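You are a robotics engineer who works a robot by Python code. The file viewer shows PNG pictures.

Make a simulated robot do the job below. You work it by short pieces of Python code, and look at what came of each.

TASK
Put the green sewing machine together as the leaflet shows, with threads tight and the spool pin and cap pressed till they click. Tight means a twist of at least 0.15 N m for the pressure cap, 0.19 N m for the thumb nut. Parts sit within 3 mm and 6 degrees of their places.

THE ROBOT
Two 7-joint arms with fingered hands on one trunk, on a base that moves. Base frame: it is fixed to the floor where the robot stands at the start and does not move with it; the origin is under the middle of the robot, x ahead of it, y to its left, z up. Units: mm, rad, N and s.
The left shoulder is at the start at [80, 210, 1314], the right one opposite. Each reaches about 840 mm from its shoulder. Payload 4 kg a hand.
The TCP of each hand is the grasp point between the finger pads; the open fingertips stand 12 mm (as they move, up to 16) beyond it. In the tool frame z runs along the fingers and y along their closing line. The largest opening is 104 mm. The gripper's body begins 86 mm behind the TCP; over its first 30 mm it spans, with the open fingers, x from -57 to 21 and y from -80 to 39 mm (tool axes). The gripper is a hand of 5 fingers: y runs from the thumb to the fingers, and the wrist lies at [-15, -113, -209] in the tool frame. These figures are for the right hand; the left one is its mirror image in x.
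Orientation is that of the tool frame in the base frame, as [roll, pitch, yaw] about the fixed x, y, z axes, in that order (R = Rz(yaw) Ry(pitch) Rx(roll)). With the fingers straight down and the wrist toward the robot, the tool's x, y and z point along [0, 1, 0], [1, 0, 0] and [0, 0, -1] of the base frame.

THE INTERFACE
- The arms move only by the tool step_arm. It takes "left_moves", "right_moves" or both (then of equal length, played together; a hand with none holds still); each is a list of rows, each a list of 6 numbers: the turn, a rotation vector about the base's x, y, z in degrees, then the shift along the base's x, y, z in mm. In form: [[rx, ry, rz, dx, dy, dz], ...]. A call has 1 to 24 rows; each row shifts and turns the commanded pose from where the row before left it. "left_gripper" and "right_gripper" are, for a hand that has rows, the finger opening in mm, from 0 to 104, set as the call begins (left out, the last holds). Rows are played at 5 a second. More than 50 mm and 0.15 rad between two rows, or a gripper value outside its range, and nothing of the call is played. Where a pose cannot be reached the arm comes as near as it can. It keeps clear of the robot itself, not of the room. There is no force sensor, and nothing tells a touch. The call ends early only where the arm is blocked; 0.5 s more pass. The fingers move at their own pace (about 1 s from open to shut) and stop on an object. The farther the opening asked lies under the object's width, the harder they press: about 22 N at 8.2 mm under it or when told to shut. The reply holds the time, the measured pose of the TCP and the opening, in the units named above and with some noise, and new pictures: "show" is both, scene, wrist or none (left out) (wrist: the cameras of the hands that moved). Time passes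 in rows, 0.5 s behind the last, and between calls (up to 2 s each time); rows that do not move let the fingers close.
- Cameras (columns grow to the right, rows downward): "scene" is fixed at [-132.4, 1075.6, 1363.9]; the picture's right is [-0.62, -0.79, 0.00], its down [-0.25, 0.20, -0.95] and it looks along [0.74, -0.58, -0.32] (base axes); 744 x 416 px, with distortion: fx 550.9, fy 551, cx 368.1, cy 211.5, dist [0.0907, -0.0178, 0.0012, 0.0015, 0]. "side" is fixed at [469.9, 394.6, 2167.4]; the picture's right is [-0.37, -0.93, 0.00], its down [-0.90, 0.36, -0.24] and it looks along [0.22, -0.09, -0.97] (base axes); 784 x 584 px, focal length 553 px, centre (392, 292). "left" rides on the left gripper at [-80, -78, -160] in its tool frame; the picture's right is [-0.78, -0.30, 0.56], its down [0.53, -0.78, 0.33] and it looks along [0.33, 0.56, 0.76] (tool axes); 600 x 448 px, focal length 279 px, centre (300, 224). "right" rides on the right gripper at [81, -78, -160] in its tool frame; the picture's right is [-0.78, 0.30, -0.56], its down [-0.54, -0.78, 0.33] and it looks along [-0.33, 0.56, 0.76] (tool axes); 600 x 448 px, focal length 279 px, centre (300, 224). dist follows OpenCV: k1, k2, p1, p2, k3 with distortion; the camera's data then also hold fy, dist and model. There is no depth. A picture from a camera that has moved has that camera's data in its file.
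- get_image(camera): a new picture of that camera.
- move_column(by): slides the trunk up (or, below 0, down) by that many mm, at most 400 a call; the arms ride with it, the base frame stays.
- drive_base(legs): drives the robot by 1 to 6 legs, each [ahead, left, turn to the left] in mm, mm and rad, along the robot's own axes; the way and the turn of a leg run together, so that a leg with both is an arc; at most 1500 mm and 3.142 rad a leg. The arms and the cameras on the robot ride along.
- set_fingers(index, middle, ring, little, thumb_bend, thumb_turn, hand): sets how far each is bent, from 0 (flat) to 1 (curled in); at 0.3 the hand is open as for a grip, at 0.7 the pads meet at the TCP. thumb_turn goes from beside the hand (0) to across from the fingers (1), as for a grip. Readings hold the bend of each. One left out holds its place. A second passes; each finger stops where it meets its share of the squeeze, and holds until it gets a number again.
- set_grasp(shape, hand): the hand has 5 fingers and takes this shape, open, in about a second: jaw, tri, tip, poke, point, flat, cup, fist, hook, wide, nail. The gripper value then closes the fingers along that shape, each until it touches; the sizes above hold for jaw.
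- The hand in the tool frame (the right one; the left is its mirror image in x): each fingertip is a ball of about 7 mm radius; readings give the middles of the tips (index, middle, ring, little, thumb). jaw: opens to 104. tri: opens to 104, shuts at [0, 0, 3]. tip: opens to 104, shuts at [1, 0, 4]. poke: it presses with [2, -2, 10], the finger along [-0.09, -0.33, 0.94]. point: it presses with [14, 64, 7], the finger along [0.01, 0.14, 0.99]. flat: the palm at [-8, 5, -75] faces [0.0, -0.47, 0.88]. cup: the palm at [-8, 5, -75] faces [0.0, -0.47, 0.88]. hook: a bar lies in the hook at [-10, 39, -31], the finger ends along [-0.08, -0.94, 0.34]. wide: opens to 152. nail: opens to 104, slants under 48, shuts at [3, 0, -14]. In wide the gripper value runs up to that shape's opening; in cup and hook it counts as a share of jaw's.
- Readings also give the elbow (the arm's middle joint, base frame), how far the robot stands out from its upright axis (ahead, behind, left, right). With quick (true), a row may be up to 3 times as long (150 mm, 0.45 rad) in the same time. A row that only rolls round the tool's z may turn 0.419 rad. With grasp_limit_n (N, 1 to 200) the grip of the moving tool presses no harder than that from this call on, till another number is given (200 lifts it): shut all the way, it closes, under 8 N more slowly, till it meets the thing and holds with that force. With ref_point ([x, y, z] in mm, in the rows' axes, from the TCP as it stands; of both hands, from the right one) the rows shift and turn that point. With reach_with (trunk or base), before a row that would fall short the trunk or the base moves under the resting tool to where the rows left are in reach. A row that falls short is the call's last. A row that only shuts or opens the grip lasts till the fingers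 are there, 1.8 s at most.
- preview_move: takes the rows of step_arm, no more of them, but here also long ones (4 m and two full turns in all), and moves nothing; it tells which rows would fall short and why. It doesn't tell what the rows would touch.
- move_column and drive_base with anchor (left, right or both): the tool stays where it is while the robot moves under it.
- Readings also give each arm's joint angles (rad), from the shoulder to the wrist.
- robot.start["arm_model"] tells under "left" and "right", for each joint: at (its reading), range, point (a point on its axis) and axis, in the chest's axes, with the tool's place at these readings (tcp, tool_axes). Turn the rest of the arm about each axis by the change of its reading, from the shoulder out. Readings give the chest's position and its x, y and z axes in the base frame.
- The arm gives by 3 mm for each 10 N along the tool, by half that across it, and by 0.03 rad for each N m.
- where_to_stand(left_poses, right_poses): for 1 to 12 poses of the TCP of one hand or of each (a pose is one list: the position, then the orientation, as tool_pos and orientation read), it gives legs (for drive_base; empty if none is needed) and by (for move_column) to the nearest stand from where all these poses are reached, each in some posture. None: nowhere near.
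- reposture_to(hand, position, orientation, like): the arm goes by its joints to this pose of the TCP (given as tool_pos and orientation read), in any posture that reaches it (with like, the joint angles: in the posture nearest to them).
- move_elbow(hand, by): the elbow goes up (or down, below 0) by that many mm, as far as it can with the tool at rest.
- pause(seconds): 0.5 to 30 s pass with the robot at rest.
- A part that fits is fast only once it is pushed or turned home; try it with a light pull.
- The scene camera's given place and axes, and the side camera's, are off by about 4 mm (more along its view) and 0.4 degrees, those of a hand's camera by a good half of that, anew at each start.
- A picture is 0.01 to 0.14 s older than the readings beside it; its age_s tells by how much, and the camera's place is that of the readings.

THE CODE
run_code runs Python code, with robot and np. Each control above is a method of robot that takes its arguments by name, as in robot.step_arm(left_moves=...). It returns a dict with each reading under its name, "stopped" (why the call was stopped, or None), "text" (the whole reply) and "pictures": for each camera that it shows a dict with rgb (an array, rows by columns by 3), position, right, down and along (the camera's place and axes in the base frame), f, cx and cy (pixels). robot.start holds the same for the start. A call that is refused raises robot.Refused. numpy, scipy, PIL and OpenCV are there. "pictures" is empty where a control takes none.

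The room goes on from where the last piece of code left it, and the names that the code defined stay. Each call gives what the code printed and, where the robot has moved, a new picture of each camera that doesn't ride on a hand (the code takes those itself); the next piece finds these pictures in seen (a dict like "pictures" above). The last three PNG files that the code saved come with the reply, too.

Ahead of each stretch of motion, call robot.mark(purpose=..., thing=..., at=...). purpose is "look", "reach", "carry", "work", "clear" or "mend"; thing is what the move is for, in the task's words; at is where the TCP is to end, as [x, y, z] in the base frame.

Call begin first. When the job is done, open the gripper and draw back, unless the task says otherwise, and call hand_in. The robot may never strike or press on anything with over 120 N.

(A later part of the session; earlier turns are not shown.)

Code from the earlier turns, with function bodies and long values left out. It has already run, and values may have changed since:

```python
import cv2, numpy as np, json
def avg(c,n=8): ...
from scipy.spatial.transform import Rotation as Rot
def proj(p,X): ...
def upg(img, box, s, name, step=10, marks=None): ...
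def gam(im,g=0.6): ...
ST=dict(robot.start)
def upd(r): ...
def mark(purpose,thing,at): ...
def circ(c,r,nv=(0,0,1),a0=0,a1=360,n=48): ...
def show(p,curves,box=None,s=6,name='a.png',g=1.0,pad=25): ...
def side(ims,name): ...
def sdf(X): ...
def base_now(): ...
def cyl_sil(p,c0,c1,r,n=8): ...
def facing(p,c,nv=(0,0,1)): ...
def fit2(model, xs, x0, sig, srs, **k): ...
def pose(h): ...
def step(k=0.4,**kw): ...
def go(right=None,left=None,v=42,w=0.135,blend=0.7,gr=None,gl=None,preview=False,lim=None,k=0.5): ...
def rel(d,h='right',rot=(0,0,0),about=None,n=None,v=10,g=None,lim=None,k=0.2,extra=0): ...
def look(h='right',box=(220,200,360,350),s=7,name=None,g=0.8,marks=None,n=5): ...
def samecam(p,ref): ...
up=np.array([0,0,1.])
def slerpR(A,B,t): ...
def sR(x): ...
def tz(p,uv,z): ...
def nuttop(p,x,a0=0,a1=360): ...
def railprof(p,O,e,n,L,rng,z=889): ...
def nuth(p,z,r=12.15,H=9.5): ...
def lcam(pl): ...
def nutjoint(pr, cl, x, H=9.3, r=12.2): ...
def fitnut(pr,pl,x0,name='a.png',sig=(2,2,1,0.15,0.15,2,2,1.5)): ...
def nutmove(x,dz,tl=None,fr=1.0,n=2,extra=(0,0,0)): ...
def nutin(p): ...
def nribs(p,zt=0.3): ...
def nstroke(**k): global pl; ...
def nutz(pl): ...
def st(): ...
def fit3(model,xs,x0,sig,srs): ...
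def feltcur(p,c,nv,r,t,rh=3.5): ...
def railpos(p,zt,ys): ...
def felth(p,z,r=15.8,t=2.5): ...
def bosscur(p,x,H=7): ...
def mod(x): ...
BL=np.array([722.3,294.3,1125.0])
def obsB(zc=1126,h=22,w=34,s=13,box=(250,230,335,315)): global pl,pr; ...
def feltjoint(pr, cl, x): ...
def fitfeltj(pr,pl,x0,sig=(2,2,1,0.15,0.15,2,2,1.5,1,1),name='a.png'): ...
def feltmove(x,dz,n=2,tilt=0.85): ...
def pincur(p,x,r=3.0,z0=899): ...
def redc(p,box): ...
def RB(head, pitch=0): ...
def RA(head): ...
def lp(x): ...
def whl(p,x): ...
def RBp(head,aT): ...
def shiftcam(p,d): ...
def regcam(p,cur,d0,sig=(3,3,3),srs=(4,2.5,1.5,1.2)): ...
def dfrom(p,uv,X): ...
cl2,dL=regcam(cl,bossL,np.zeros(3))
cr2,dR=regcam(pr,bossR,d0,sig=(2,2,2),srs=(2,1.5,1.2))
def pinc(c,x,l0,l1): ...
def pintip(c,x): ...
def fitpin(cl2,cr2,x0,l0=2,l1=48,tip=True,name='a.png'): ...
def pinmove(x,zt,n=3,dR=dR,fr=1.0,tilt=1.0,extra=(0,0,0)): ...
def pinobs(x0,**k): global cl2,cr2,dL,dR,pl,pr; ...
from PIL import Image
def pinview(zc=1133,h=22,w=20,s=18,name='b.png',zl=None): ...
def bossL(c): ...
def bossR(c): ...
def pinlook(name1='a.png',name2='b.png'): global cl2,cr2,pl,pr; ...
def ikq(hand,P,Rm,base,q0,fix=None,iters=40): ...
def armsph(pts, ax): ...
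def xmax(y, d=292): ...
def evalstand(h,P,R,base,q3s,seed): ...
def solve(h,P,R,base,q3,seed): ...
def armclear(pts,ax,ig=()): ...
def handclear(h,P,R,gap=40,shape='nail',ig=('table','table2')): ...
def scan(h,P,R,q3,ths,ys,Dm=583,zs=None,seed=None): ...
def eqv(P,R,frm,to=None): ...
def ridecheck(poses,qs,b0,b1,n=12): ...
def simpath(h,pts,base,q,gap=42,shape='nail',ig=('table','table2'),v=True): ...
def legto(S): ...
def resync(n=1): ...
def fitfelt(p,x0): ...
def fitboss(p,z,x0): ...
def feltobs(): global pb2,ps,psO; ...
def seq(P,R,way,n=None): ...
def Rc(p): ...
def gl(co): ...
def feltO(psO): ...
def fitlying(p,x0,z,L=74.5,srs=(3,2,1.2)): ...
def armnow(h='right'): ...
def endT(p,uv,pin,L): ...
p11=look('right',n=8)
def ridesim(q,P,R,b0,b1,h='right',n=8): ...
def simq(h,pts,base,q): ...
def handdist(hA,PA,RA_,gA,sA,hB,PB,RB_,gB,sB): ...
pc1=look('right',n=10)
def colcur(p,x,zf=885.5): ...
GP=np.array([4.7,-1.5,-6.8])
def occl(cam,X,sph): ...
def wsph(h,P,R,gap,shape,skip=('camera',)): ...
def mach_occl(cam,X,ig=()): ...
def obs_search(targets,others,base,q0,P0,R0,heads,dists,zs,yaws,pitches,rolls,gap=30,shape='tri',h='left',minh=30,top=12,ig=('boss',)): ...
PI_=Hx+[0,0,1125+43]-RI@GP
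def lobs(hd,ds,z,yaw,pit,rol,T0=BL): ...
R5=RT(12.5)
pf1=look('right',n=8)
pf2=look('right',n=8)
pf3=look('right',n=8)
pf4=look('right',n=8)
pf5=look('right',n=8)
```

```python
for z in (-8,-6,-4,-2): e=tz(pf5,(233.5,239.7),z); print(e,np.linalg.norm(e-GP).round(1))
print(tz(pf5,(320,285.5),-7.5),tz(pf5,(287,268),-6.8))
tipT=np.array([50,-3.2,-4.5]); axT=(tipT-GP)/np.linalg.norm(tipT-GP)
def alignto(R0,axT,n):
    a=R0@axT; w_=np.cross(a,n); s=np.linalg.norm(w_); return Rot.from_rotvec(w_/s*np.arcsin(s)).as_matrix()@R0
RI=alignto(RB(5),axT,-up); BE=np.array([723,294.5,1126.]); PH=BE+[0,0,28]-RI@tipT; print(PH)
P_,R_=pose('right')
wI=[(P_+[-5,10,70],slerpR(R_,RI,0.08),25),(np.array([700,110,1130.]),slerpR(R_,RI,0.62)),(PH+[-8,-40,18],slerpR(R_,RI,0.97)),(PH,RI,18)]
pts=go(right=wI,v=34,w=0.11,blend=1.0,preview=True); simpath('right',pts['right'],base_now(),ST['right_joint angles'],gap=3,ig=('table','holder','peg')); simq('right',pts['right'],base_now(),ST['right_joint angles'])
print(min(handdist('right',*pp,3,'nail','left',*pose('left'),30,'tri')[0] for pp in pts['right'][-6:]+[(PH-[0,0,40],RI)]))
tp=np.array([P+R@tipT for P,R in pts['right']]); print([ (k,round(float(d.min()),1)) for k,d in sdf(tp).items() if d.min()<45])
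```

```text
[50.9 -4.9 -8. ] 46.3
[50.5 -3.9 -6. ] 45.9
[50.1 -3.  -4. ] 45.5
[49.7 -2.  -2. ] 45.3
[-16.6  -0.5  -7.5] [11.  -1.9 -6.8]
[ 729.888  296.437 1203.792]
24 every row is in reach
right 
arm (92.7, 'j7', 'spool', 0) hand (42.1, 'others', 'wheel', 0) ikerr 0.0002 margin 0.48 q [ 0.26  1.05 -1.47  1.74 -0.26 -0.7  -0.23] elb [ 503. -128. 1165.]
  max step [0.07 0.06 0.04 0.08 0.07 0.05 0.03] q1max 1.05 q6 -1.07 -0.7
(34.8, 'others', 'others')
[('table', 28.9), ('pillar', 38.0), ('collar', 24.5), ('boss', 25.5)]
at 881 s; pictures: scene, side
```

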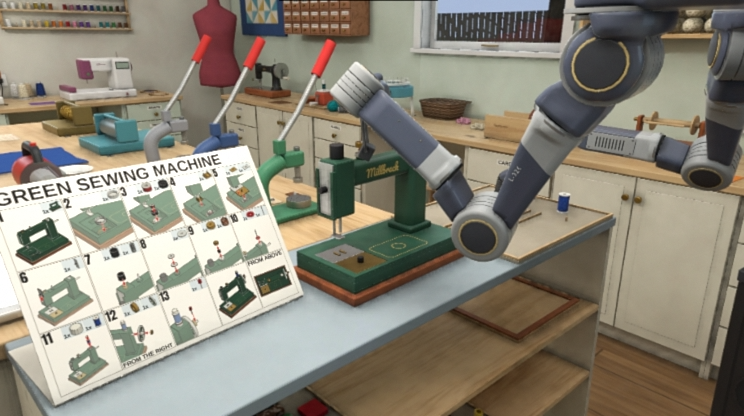

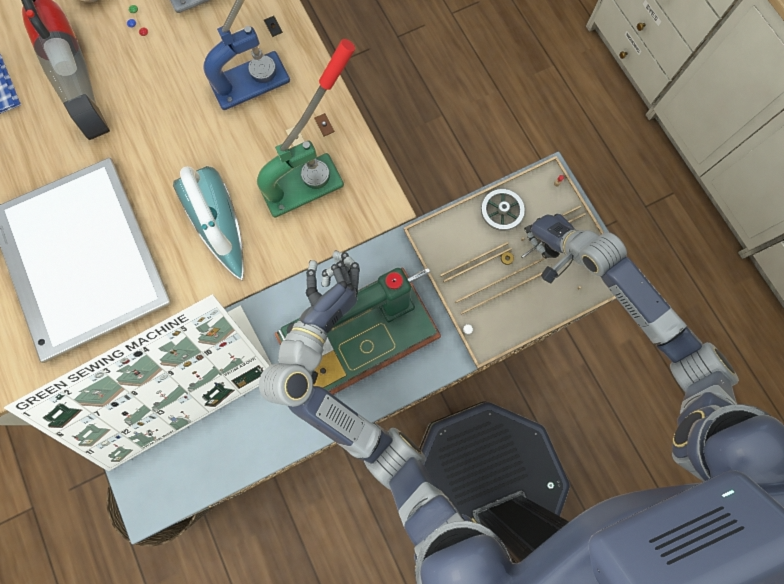

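```python
st()
print(wI)
```

```text
dev [ 0.3 -0.2 -0.4] rdev [-0.04 -0.02 -0.07] gap 0.0 [[3.7, 6.2, -13.1], [-7.7, -2.2, -58.7], [3.2, -11.3, -14.9]]
[(array([727.778, -68.507, 969.701]), array([[-0.294,  0.95 ,  0.11 ],
       [ 0.951,  0.302, -0.071],
       [-0.101,  0.084, -0.991]]), 25), (array([ 700.,  110., 1130.]), array([[-0.414,  0.413,  0.811],
       [ 0.469,  0.86 , -0.199],
       [-0.78 ,  0.298, -0.55 ]])), (array([ 721.888,  256.437, 1221.792]), array([[-0.092, -0.051,  0.994],
       [ 0.063,  0.996,  0.057],
       [-0.994,  0.068, -0.088]])), (array([ 729.888,  296.437, 1203.792]), array([[-0.054, -0.086,  0.995],
       [ 0.033,  0.996,  0.088],
       [-0.998,  0.037, -0.051]]), 18)]
at 881 s; pictures: none, as the robot has not moved
```

```python
robot.mark(purpose='mend',thing='spool pin',at=[729.9,296.4,1203.8])
go(right=wI,v=34,w=0.11,blend=1.0)
st()
pr=look('right',n=10); pl=look('left',n=10)
side([gam(pl['rgb'],0.8),gam(pr['rgb'],0.8)],'a.png')
```

```text
right n 24 at [ 730.   297.3 1203.7] err [ 0.1  0.9 -0.1] [-0.23  0.09  0.27] gap 0.5 q [ 0.26  1.06 -1.47  1.75 -0.25 -0.7  -0.24] elb [ 501. -131. 1166.]
dev [ 0.1  0.4 -0.1] rdev [-0.11  0.04  0.14] gap 0.5 [[4.0, 5.3, -14.5], [-7.7, -2.2, -58.7], [3.2, -11.3, -14.9]]
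at 887 s; pictures: scene, side, a.png
```

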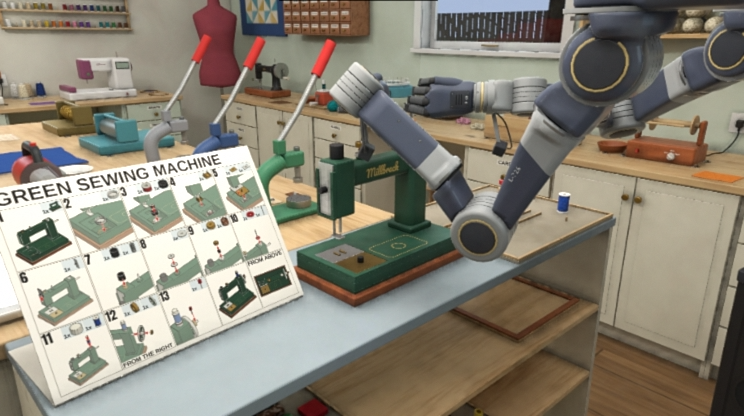

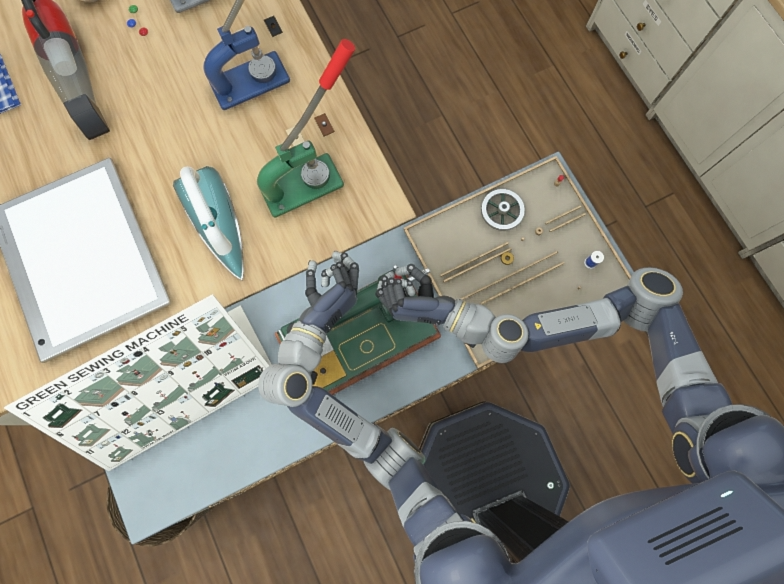

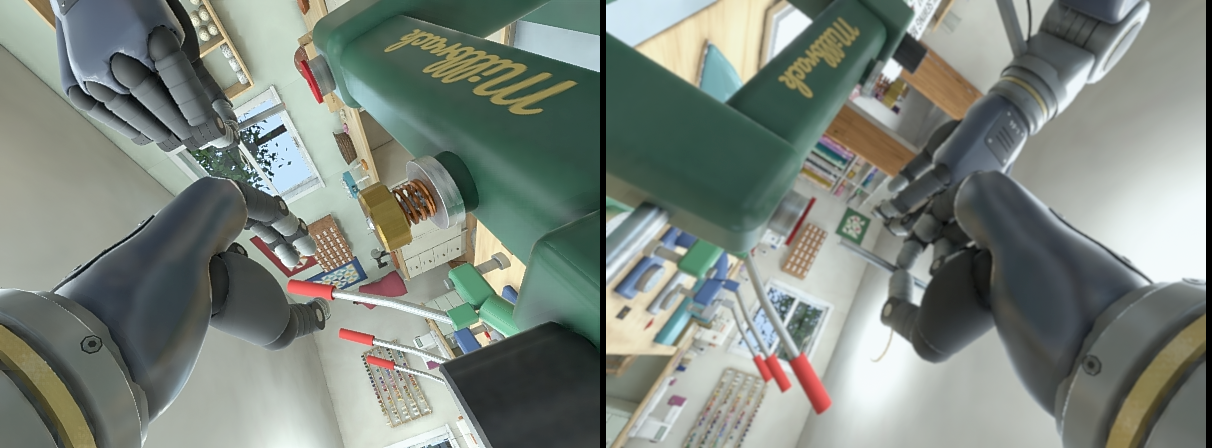

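```python
print(pl['position'],pr['position'],dL,dR)
print(proj(pl,BL[None]),proj(pr,BL[None]))
a=show(pl,bossL(pl)+[circ(BL,13.1,up,0,360,24)],box=(210,40,350,150),s=6,name=None)
b=show(pr,bossR(pr)+[circ(BL,13.1,up,0,360,24)],box=(160,180,330,310),s=5,name=None)
side([a,b],'a.png')
```

```text
[ 615.198  495.797 1157.389] [ 573.341  206.961 1128.858] [ 2.082  1.987 -1.064] [-3.439 -0.933 -2.393]
[[323.073  75.608]] [[189.303 216.364]]
at 887 s; pictures: a.png
```

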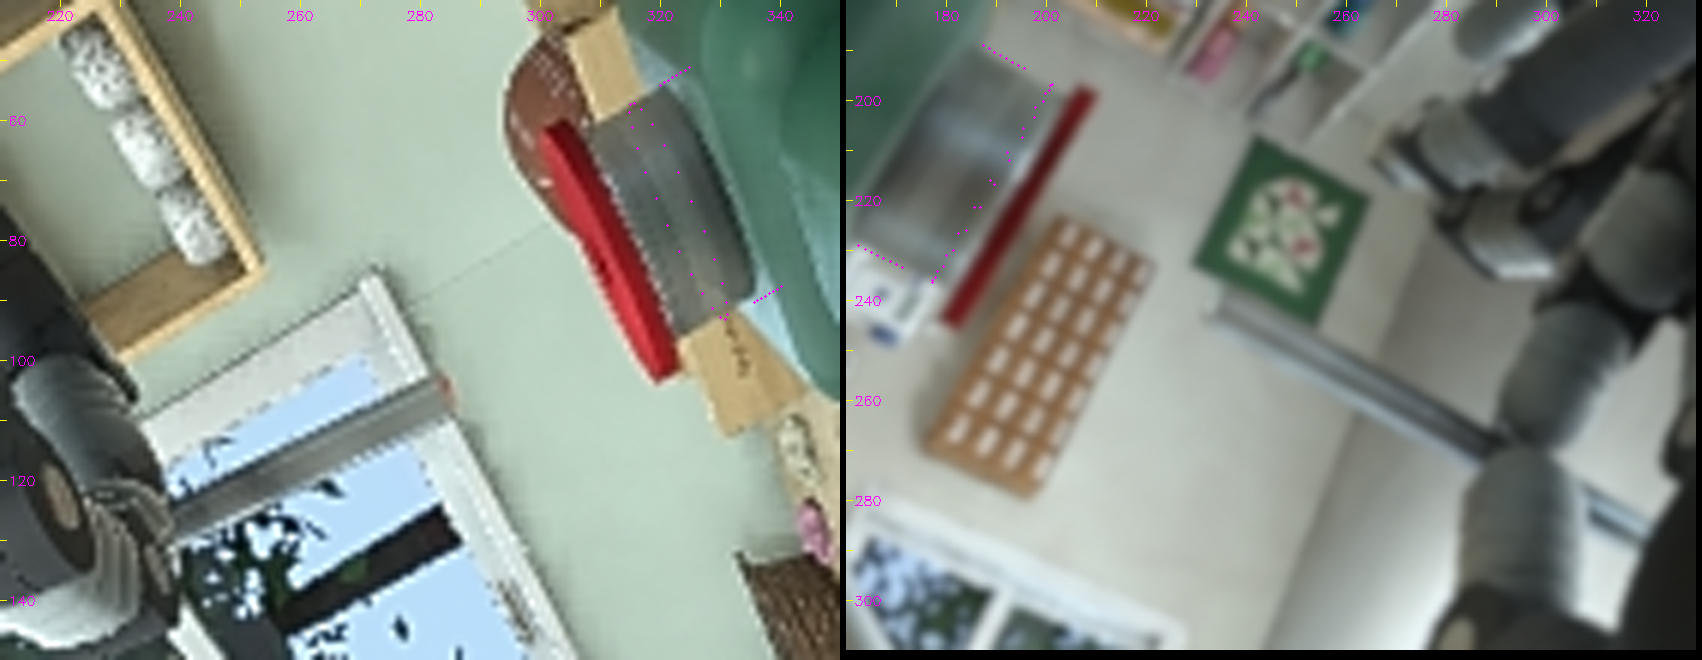

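```python
def bossL2(c):
    f=facing(c,BL,up); return cyl_sil(c,BL-8*up,BL-2*up,13.1,8)
cl2,dL=regcam(pl,bossL2,np.array([0,0,-8.]),sig=(3,3,0.01),srs=(2.5,1.5,1.2)); print(dL,fit2.info)
cr2,dR=regcam(pr,bossR,np.array([-1,-0.5,-3.]),sig=(3,3,0.01),srs=(2.5,1.5,1.2)); print(dR,fit2.info)
pinview(zc=1150,h=40,w=24,s=11,name='a.png'); pinview(zc=1122,h=12,w=22,s=18,name='b.png')
```

```text
[-2.409  5.05  -8.   ] (16, 0.12)
[-4.006 -1.979 -3.   ] (16, 0.08)
at 887 s; pictures: a.png, b.png
```

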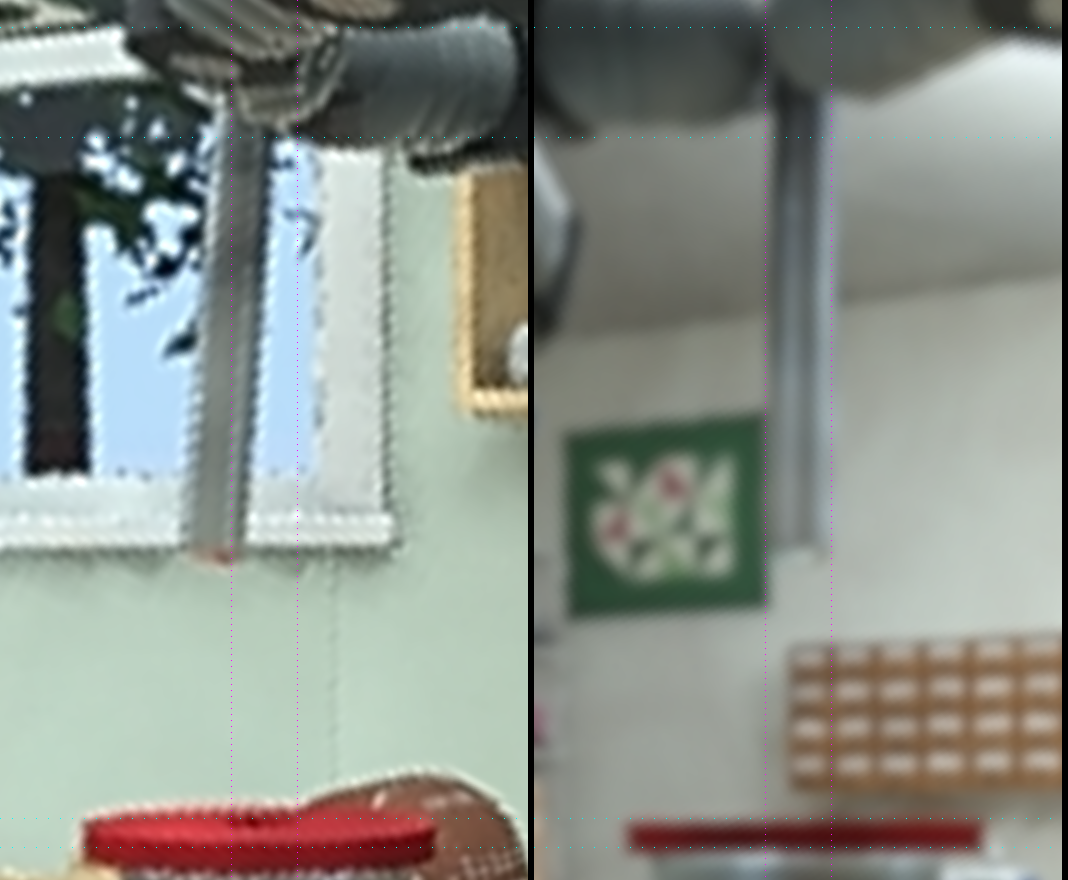

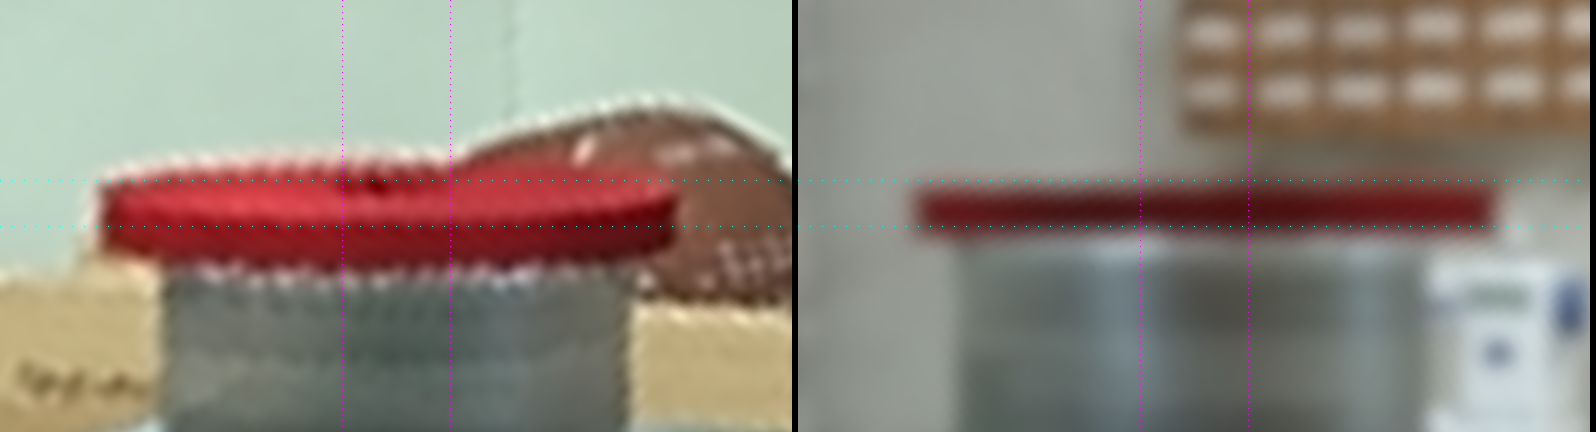

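```python
def e1(c):
    d=BL-c['position']; d[2]=0; d/=np.linalg.norm(d); return np.cross(d,up)
A2=np.array([e1(cl2)[:2],e1(cr2)[:2]]); print(A2,np.linalg.cond(A2))
x0=np.r_[np.linalg.solve(A2,[-4.7,0]),26.5,np.linalg.solve(A2,[0.07,0.012])]; print(x0)
xp=fitpin(cl2,cr2,x0,l0=2,l1=36,tip=False)
```

```text
[[-0.884 -0.468]
 [ 0.504 -0.864]] 1.0418579442497422
[ 4.062  2.372 26.5   -0.055 -0.046]
tip [ 3.65  2.85 26.5 ] tilt deg [-2.61 -3.65] (49, 0.13)
at 887 s; pictures: a.png
```

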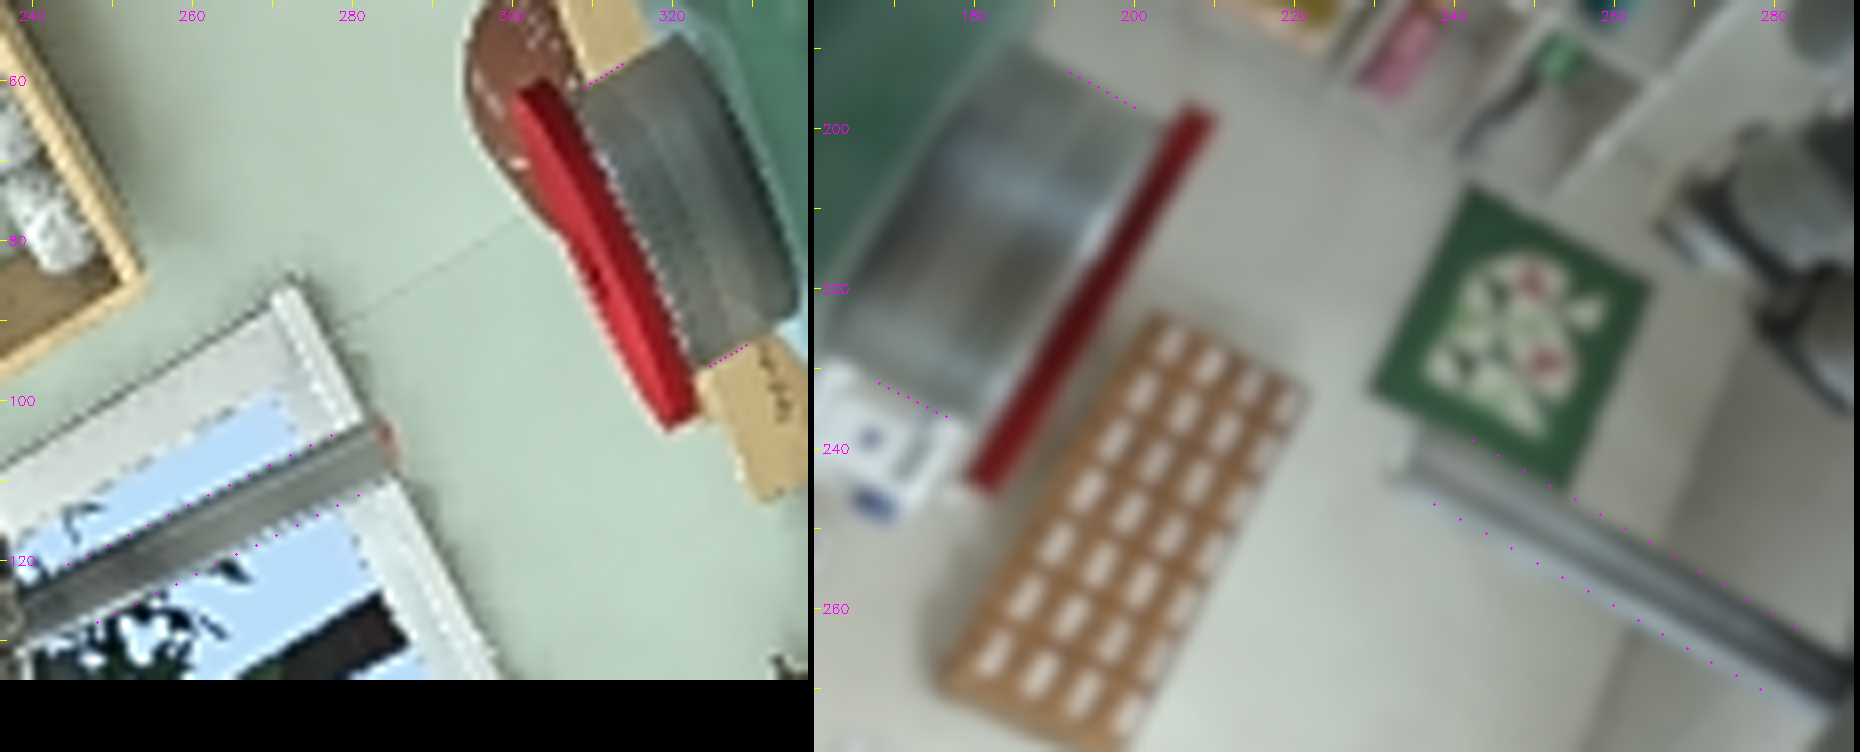

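```python
clK=cl2; dLk=dL.copy()
def plook(zc=1140,h=34,reg=True):
    global pr,pl,cl2,cr2,dR
    pr=look('right',n=12); pl=avg('left',12)
    cl2=samecam(pl,clK); cl2['rgb']=pl['rgb']; cl2['f32']=pl['f32']
    if reg:
        cl2,d=regcam(cl2,bossL2,np.zeros(3),sig=(1,1,0.01),srs=(1.5,1.2)); print('dL',d.round(2),fit2.info)
    cr2,dR=regcam(pr,bossR,dR,sig=(2,2,0.01),srs=(2.5,1.5,1.2)); print('dR',dR.round(2),fit2.info)
    pinview(zc=1126,h=14,w=22,s=18,name='b.png')
robot.mark(purpose='carry',thing='spool pin',at=[723,290,1184])
pinmove(xp,7.0,n=5,dR=dR,extra=(0.3,0,0))
plook()
xp=fitpin(cl2,cr2,np.array([0.3,0,7,0,0]),l0=2,l1=36,tip=False)
```

```text
est [ 728.8  297.1 1184.2] dev [-0.3 -0.   0.2] [-0.06 -0.32 -0.12] gap 0.5
dL [-0.15  0.22 -0.  ] (16, 0.08)
dR [-3.74 -2.37 -3.  ] (15, 0.02)
tip [0.61 0.36 7.  ] tilt deg [-1.56  0.85] (46, 0.05)
at 888 s; pictures: scene, side, b.png, a.png
```

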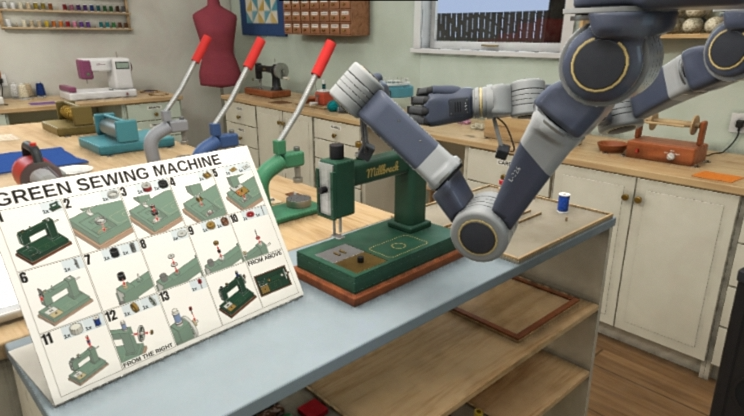

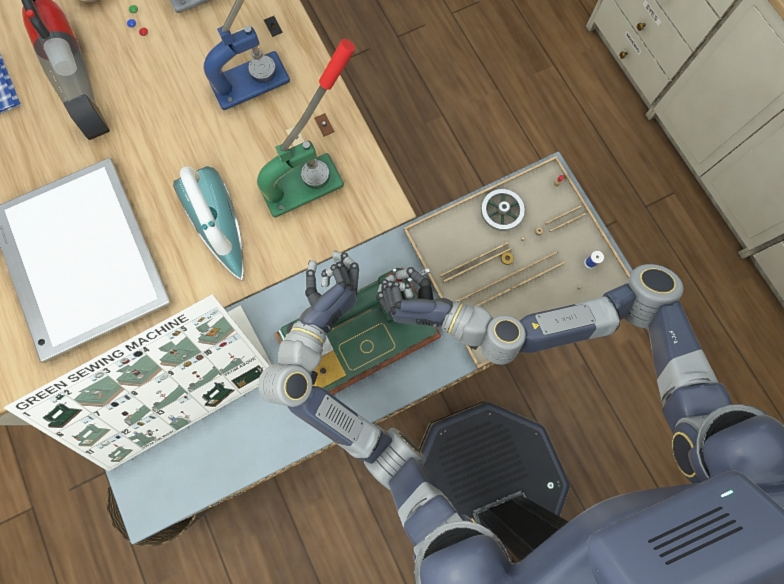

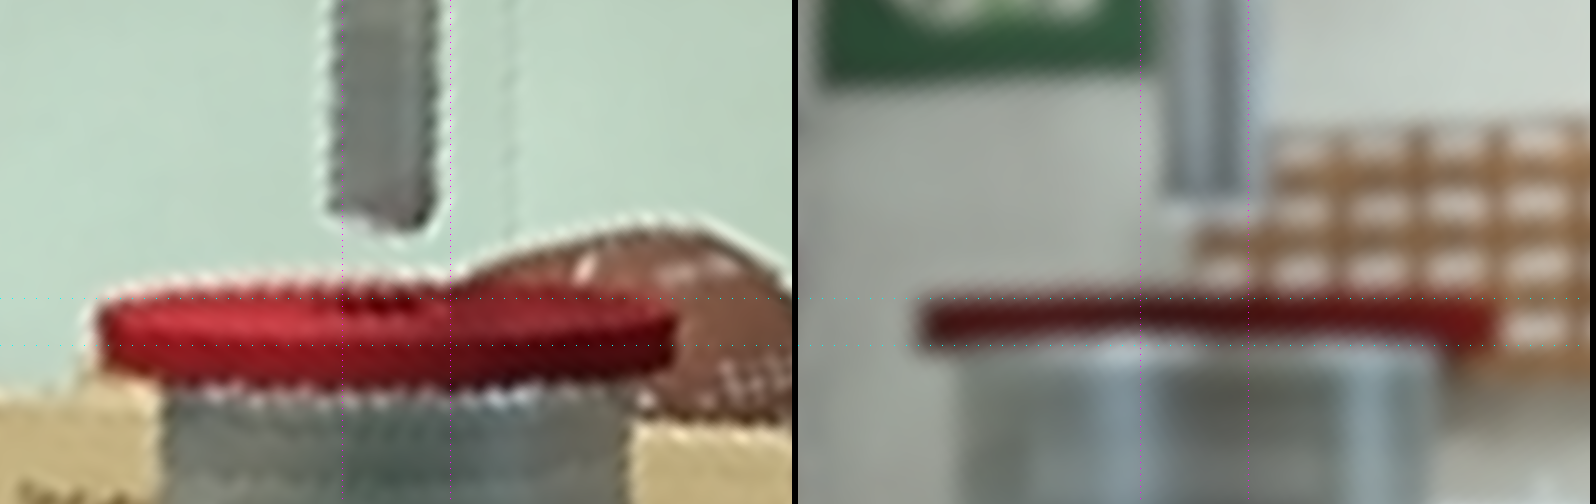

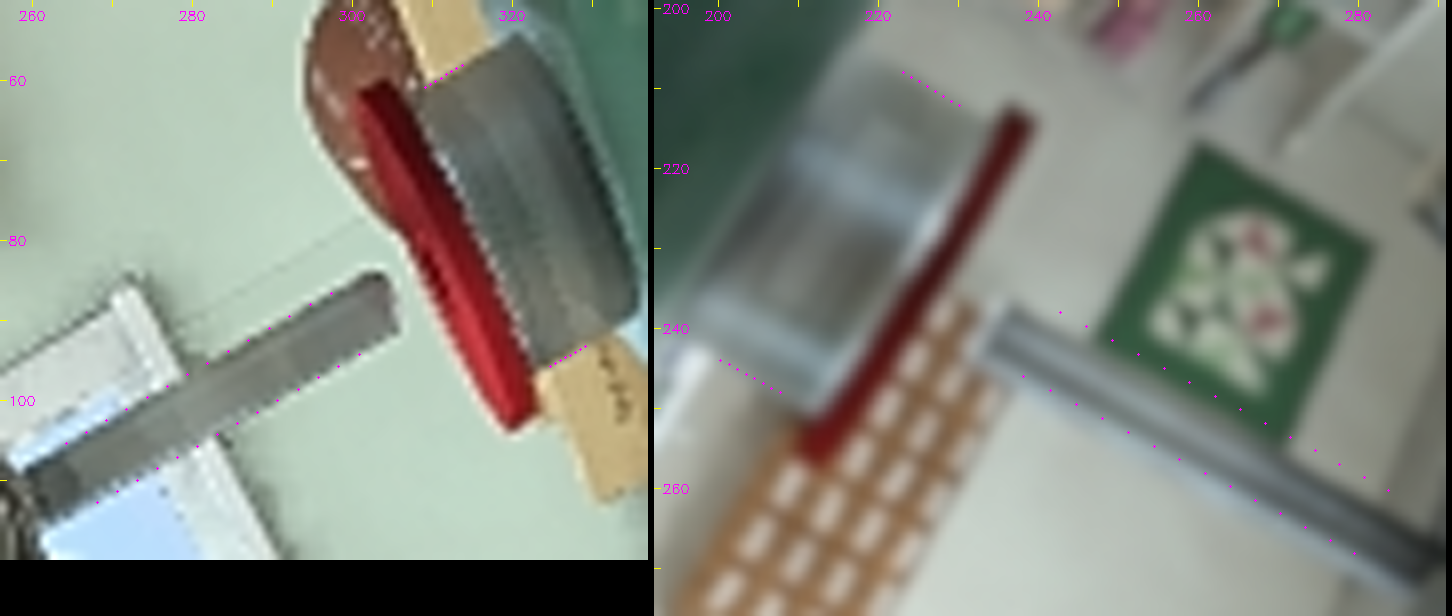

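```python
from scipy.ndimage import map_coordinates
def prof(c,z0,z1,u0=-18,u1=18,du=0.05,X=None):
    X=BL if X is None else X
    e=e1(c); us=np.arange(u0,u1,du); zs=np.linspace(z0,z1,max(3,int((z1-z0)*3)))
    pts=(np.r_[X[:2],0][None,None,:]+us[None,:,None]*e+zs[:,None,None]*up).reshape(-1,3)
    q=proj(c,pts)-0.5; g=c['f32']
    v=np.stack([map_coordinates(g[...,k],[q[:,1],q[:,0]],order=3,mode='nearest') for k in range(3)],-1).reshape(len(zs),len(us),3).mean(0)
    return us,v
def plotp(items,name='a.png',W=1500,H=170):
    ims=[]
    for (us,v,lab) in items:
        im=np.full((H,W,3),255,np.uint8); xs=((us-us[0])/(us[-1]-us[0])*(W-1)).astype(int)
        for u in range(int(np.ceil(us[0])),int(us[-1])+1):
            x=int((u-us[0])/(us[-1]-us[0])*(W-1)); cv2.line(im,(x,0),(x,H),(220,220,220) if u else (120,120,120),1); cv2.putText(im,str(u),(x-6,H-3),0,0.35,(0,0,0),1)
        lo,hi=v.min(),v.max()
        for k,col in enumerate([(255,0,0),(0,160,0),(0,0,255)]):
            ys=(H-15-(v[:,k]-lo)/(hi-lo)*(H-25)).astype(int); cv2.polylines(im,[np.stack([xs,ys],1).reshape(-1,1,2).astype(np.int32)],False,col,1)
        cv2.putText(im,lab,(4,14),0,0.5,(0,0,0),1); ims.append(im)
    Image.fromarray(np.vstack(ims)).save(name)
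it=[]
for c,l in ((cl2,'L'),(cr2,'R')):
    for z0,z1 in ((1117,1122),(1134,1137.5),(1141,1146),(1160,1166)):
        it.append((*prof(c,z0,z1),f'{l} {z0}'))
plotp(it,H=140)
pinview(zc=1145,h=36,w=20,s=12,name='b.png')
```

```text
at 888 s; pictures: a.png, b.png
```

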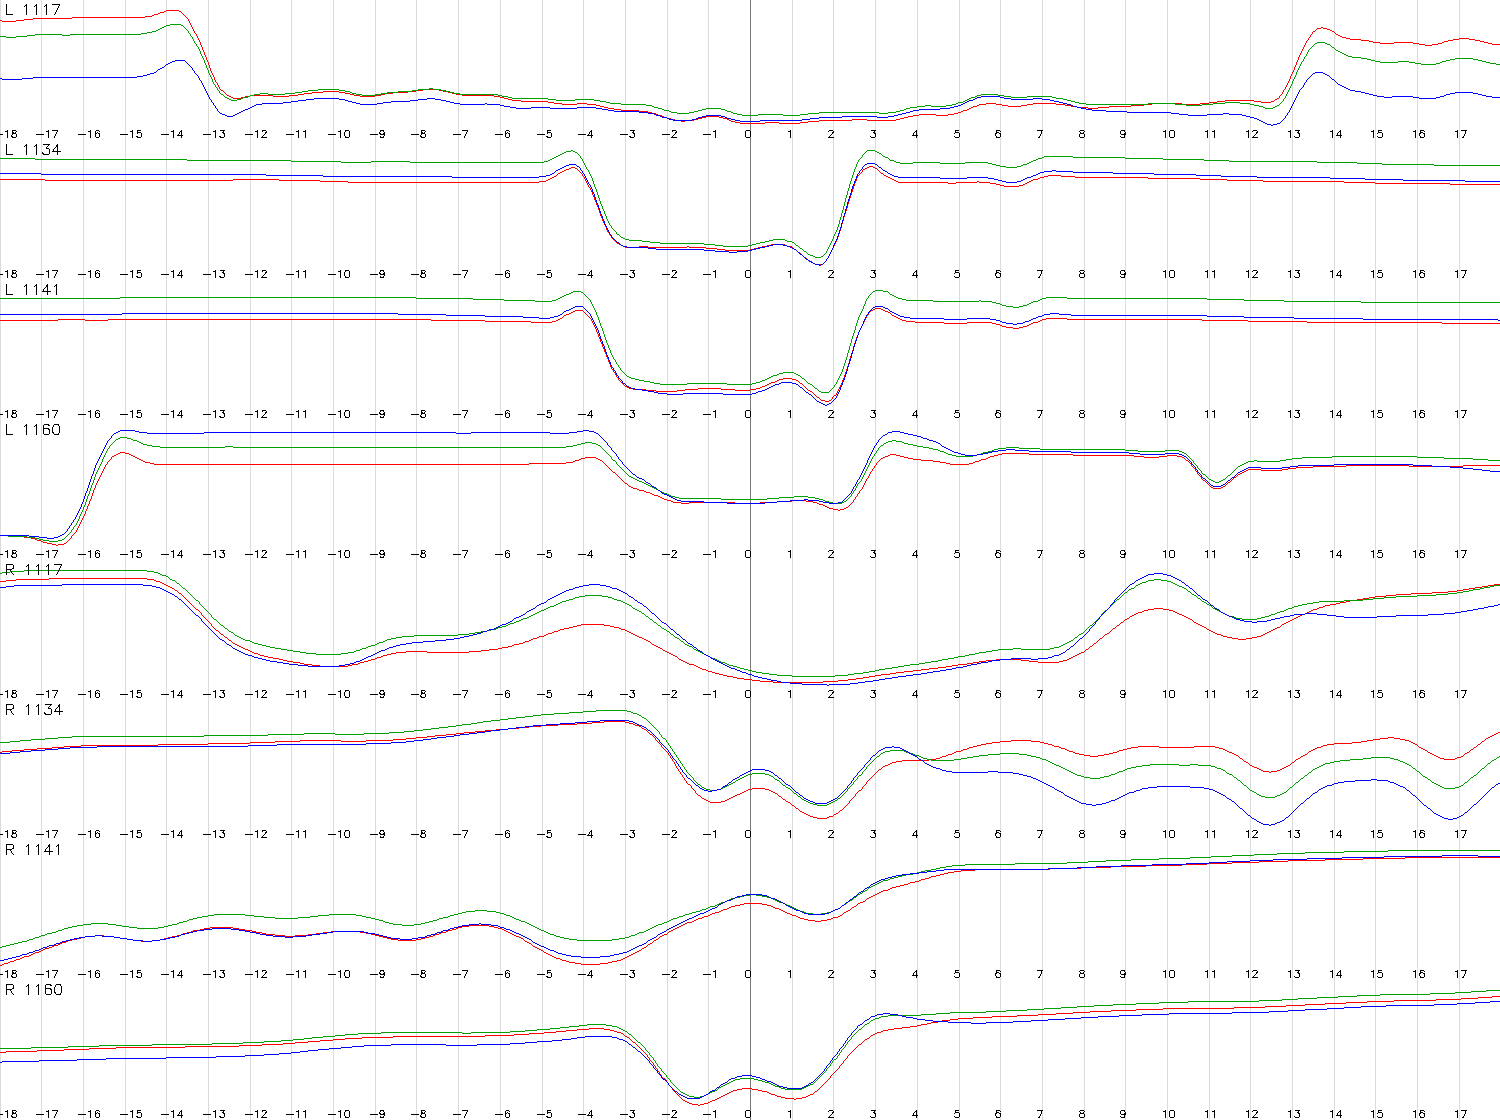

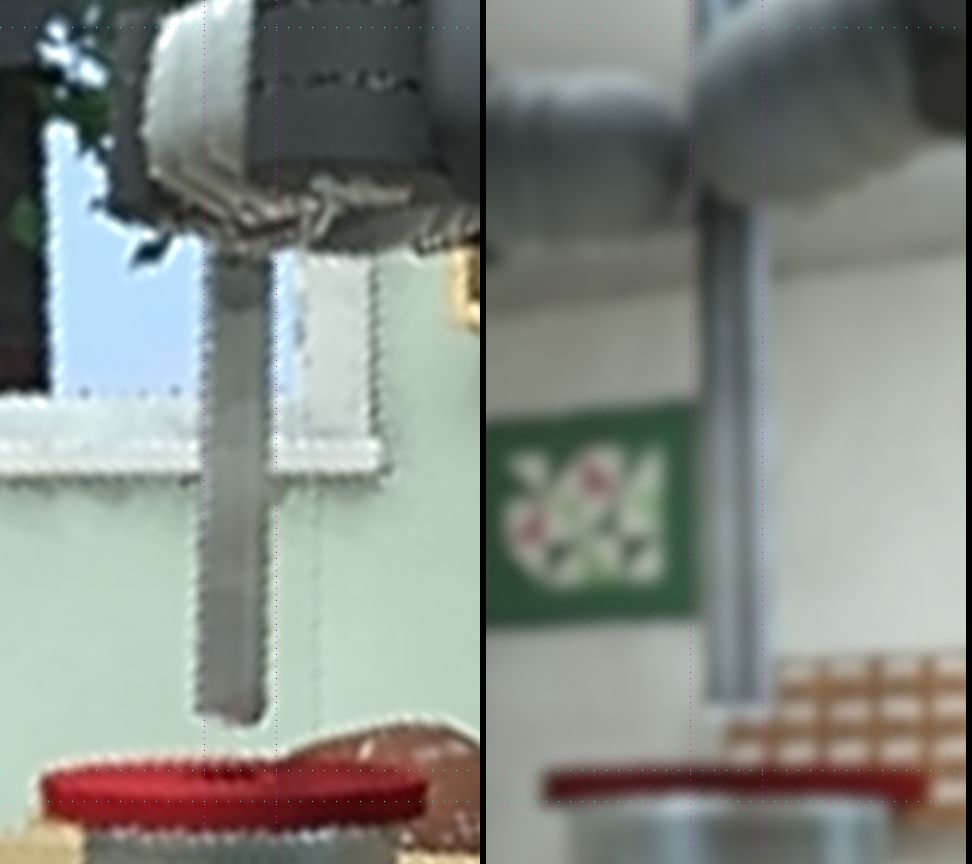

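```python
def pmv(uL,uR,dz,tL=0,tR=0,ztip=1131.4,n=3):
    # uL,uR: wanted shift in the two views; tL,tR: wanted change of lean (deg, top toward +u)
    A2=np.array([e1(cl2)[:2],e1(cr2)[:2]]); d=np.r_[np.linalg.solve(A2,[uL,uR]),dz]; t=np.r_[np.linalg.solve(A2,[tL,tR]),0]
    P_,R_=pose('right'); tip=np.r_[BL[:2],ztip]-dR
    print('shift',d.round(2),'tip from tcp',(tip-P_).round(1))
    rel(d,rot=np.cross(up,t),about=tip-P_,n=n,k=0)
def pprof(zs=((1117,1122),(1130,1134),(1141,1146),(1155,1160))):
    it=[]
    for c,l in ((cl2,'L'),(cr2,'R')):
        for z0,z1 in zs: it.append((*prof(c,z0,z1),f'{l} {z0}'))
    plotp(it,H=120)
pmv(0.5,-0.7,-5.2,-1.0,0.8,n=4)
plook(); pprof()
```

```text
shift [-0.76  0.36 -5.2 ] tip from tcp [ -2.8  -0.5 -49.8]
est [ 729.2  297.3 1178.9] dev [0.1 0.5 1.6] [-0.16 -0.35 -0.22] gap 0.5
dL [-0.16  0.25  0.  ] (16, 0.09)
dR [-1.67 -1.05 -3.  ] (15, 0.1)
at 889 s; pictures: scene, side, b.png, a.png
```

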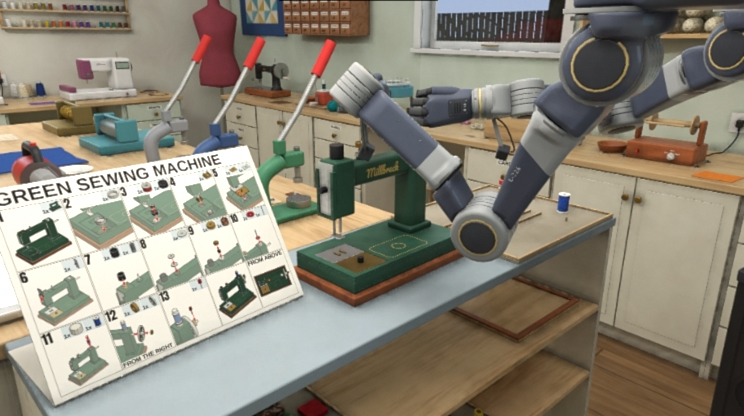

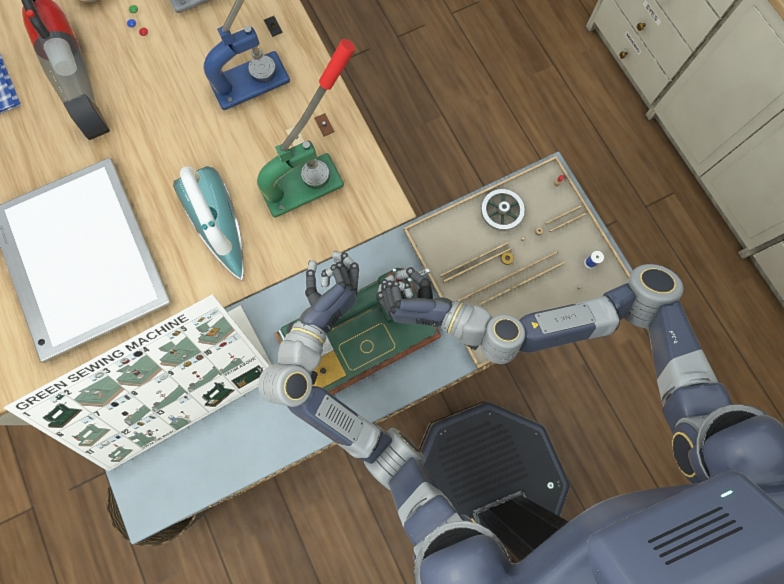

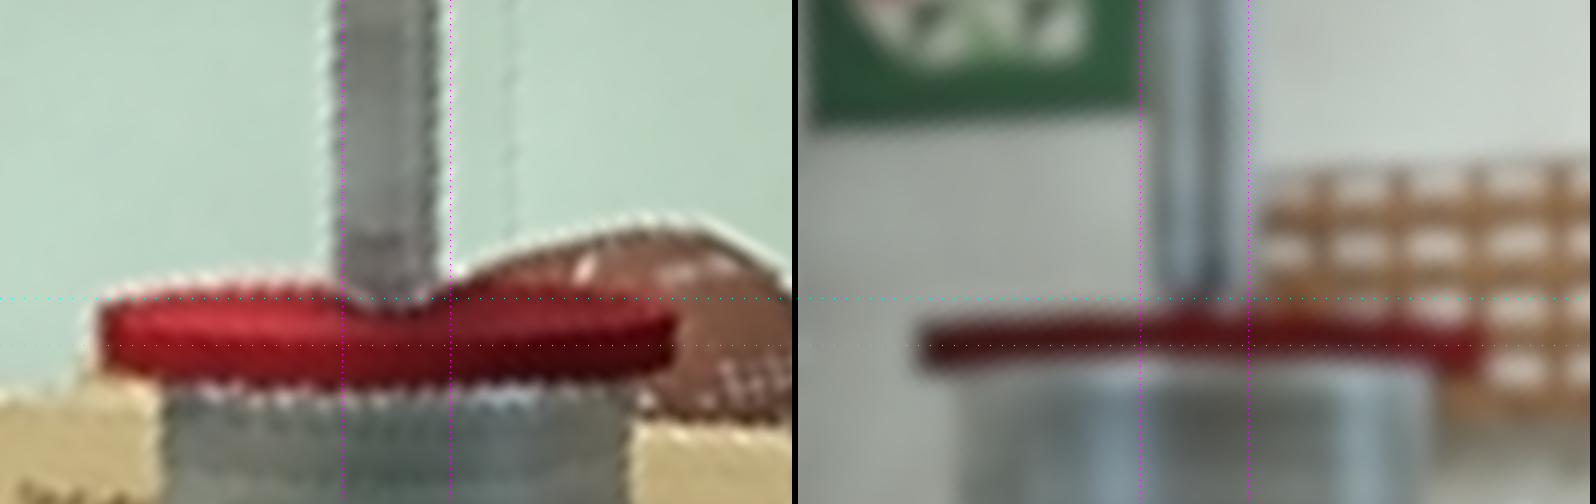

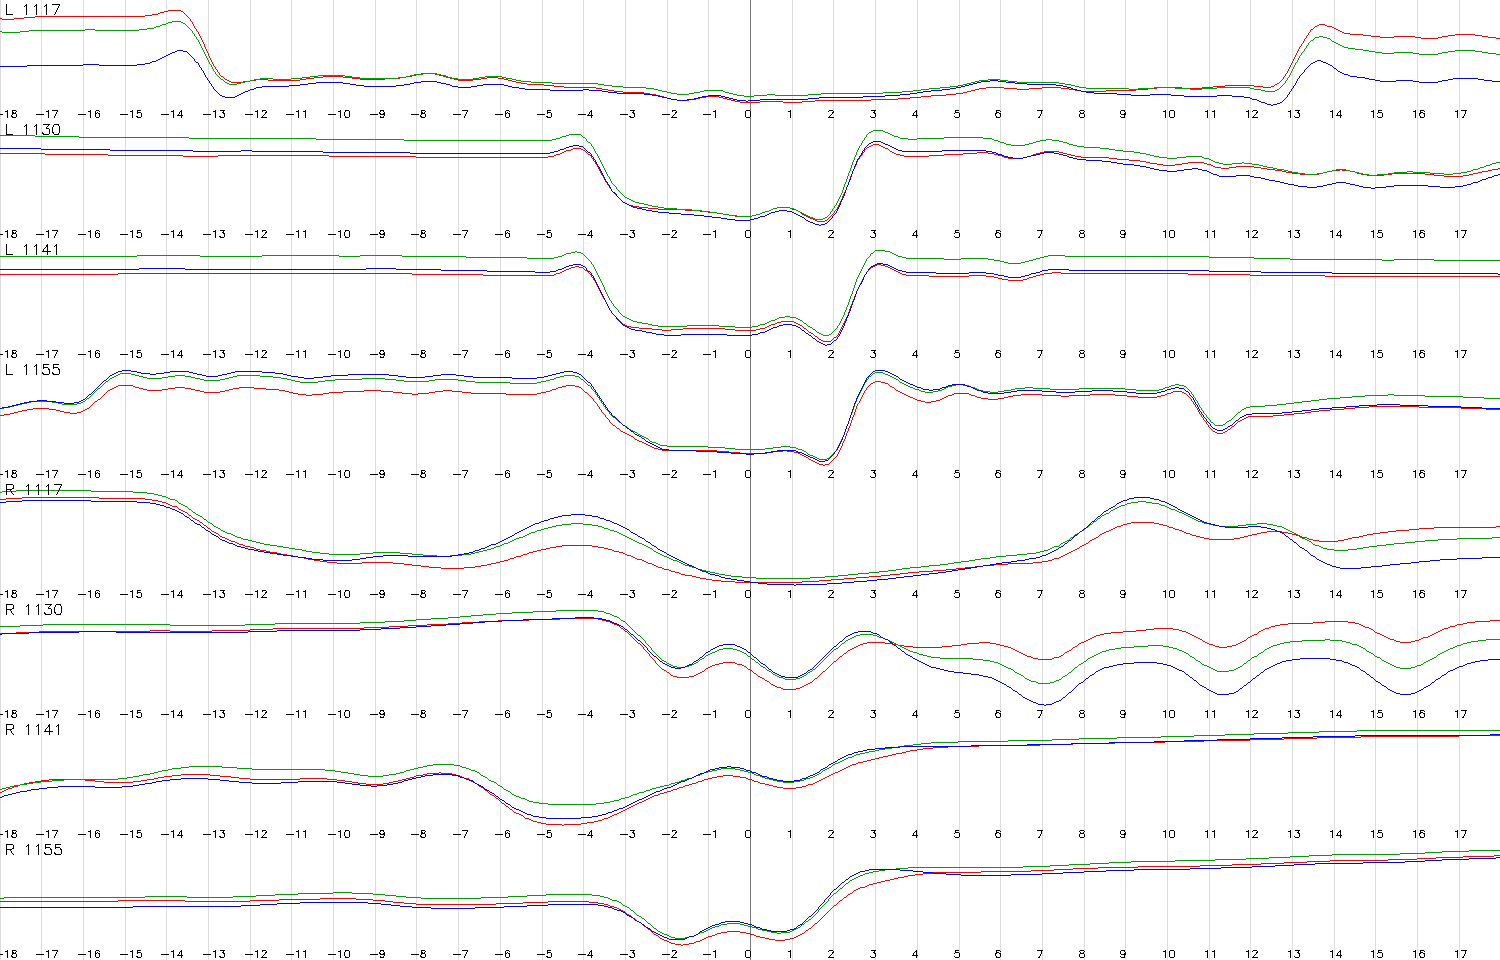

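```python
pmv(0.5,-0.3,-1.7,0,0,ztip=1127,n=2)
plook(); pprof(); st()
```

```text
shift [-0.57  0.01 -1.7 ] tip from tcp [ -5.2  -2.  -48.9]
est [ 728.6  297.3 1177.2] dev [ 1.2 -0.7  0.5] [-0.1  -0.35 -0.21] gap 0.5
dL [-0.16  0.24 -0.  ] (16, 0.09)
dR [-0.97 -0.51 -3.  ] (15, 0.03)
dev [ 1.2 -0.7  0.5] rdev [-0.1  -0.35 -0.21] gap 0.5 [[4.0, 5.3, -14.5], [-7.7, -2.2, -58.7], [3.2, -11.3, -14.9]]
at 890 s; pictures: scene, side, b.png, a.png
```

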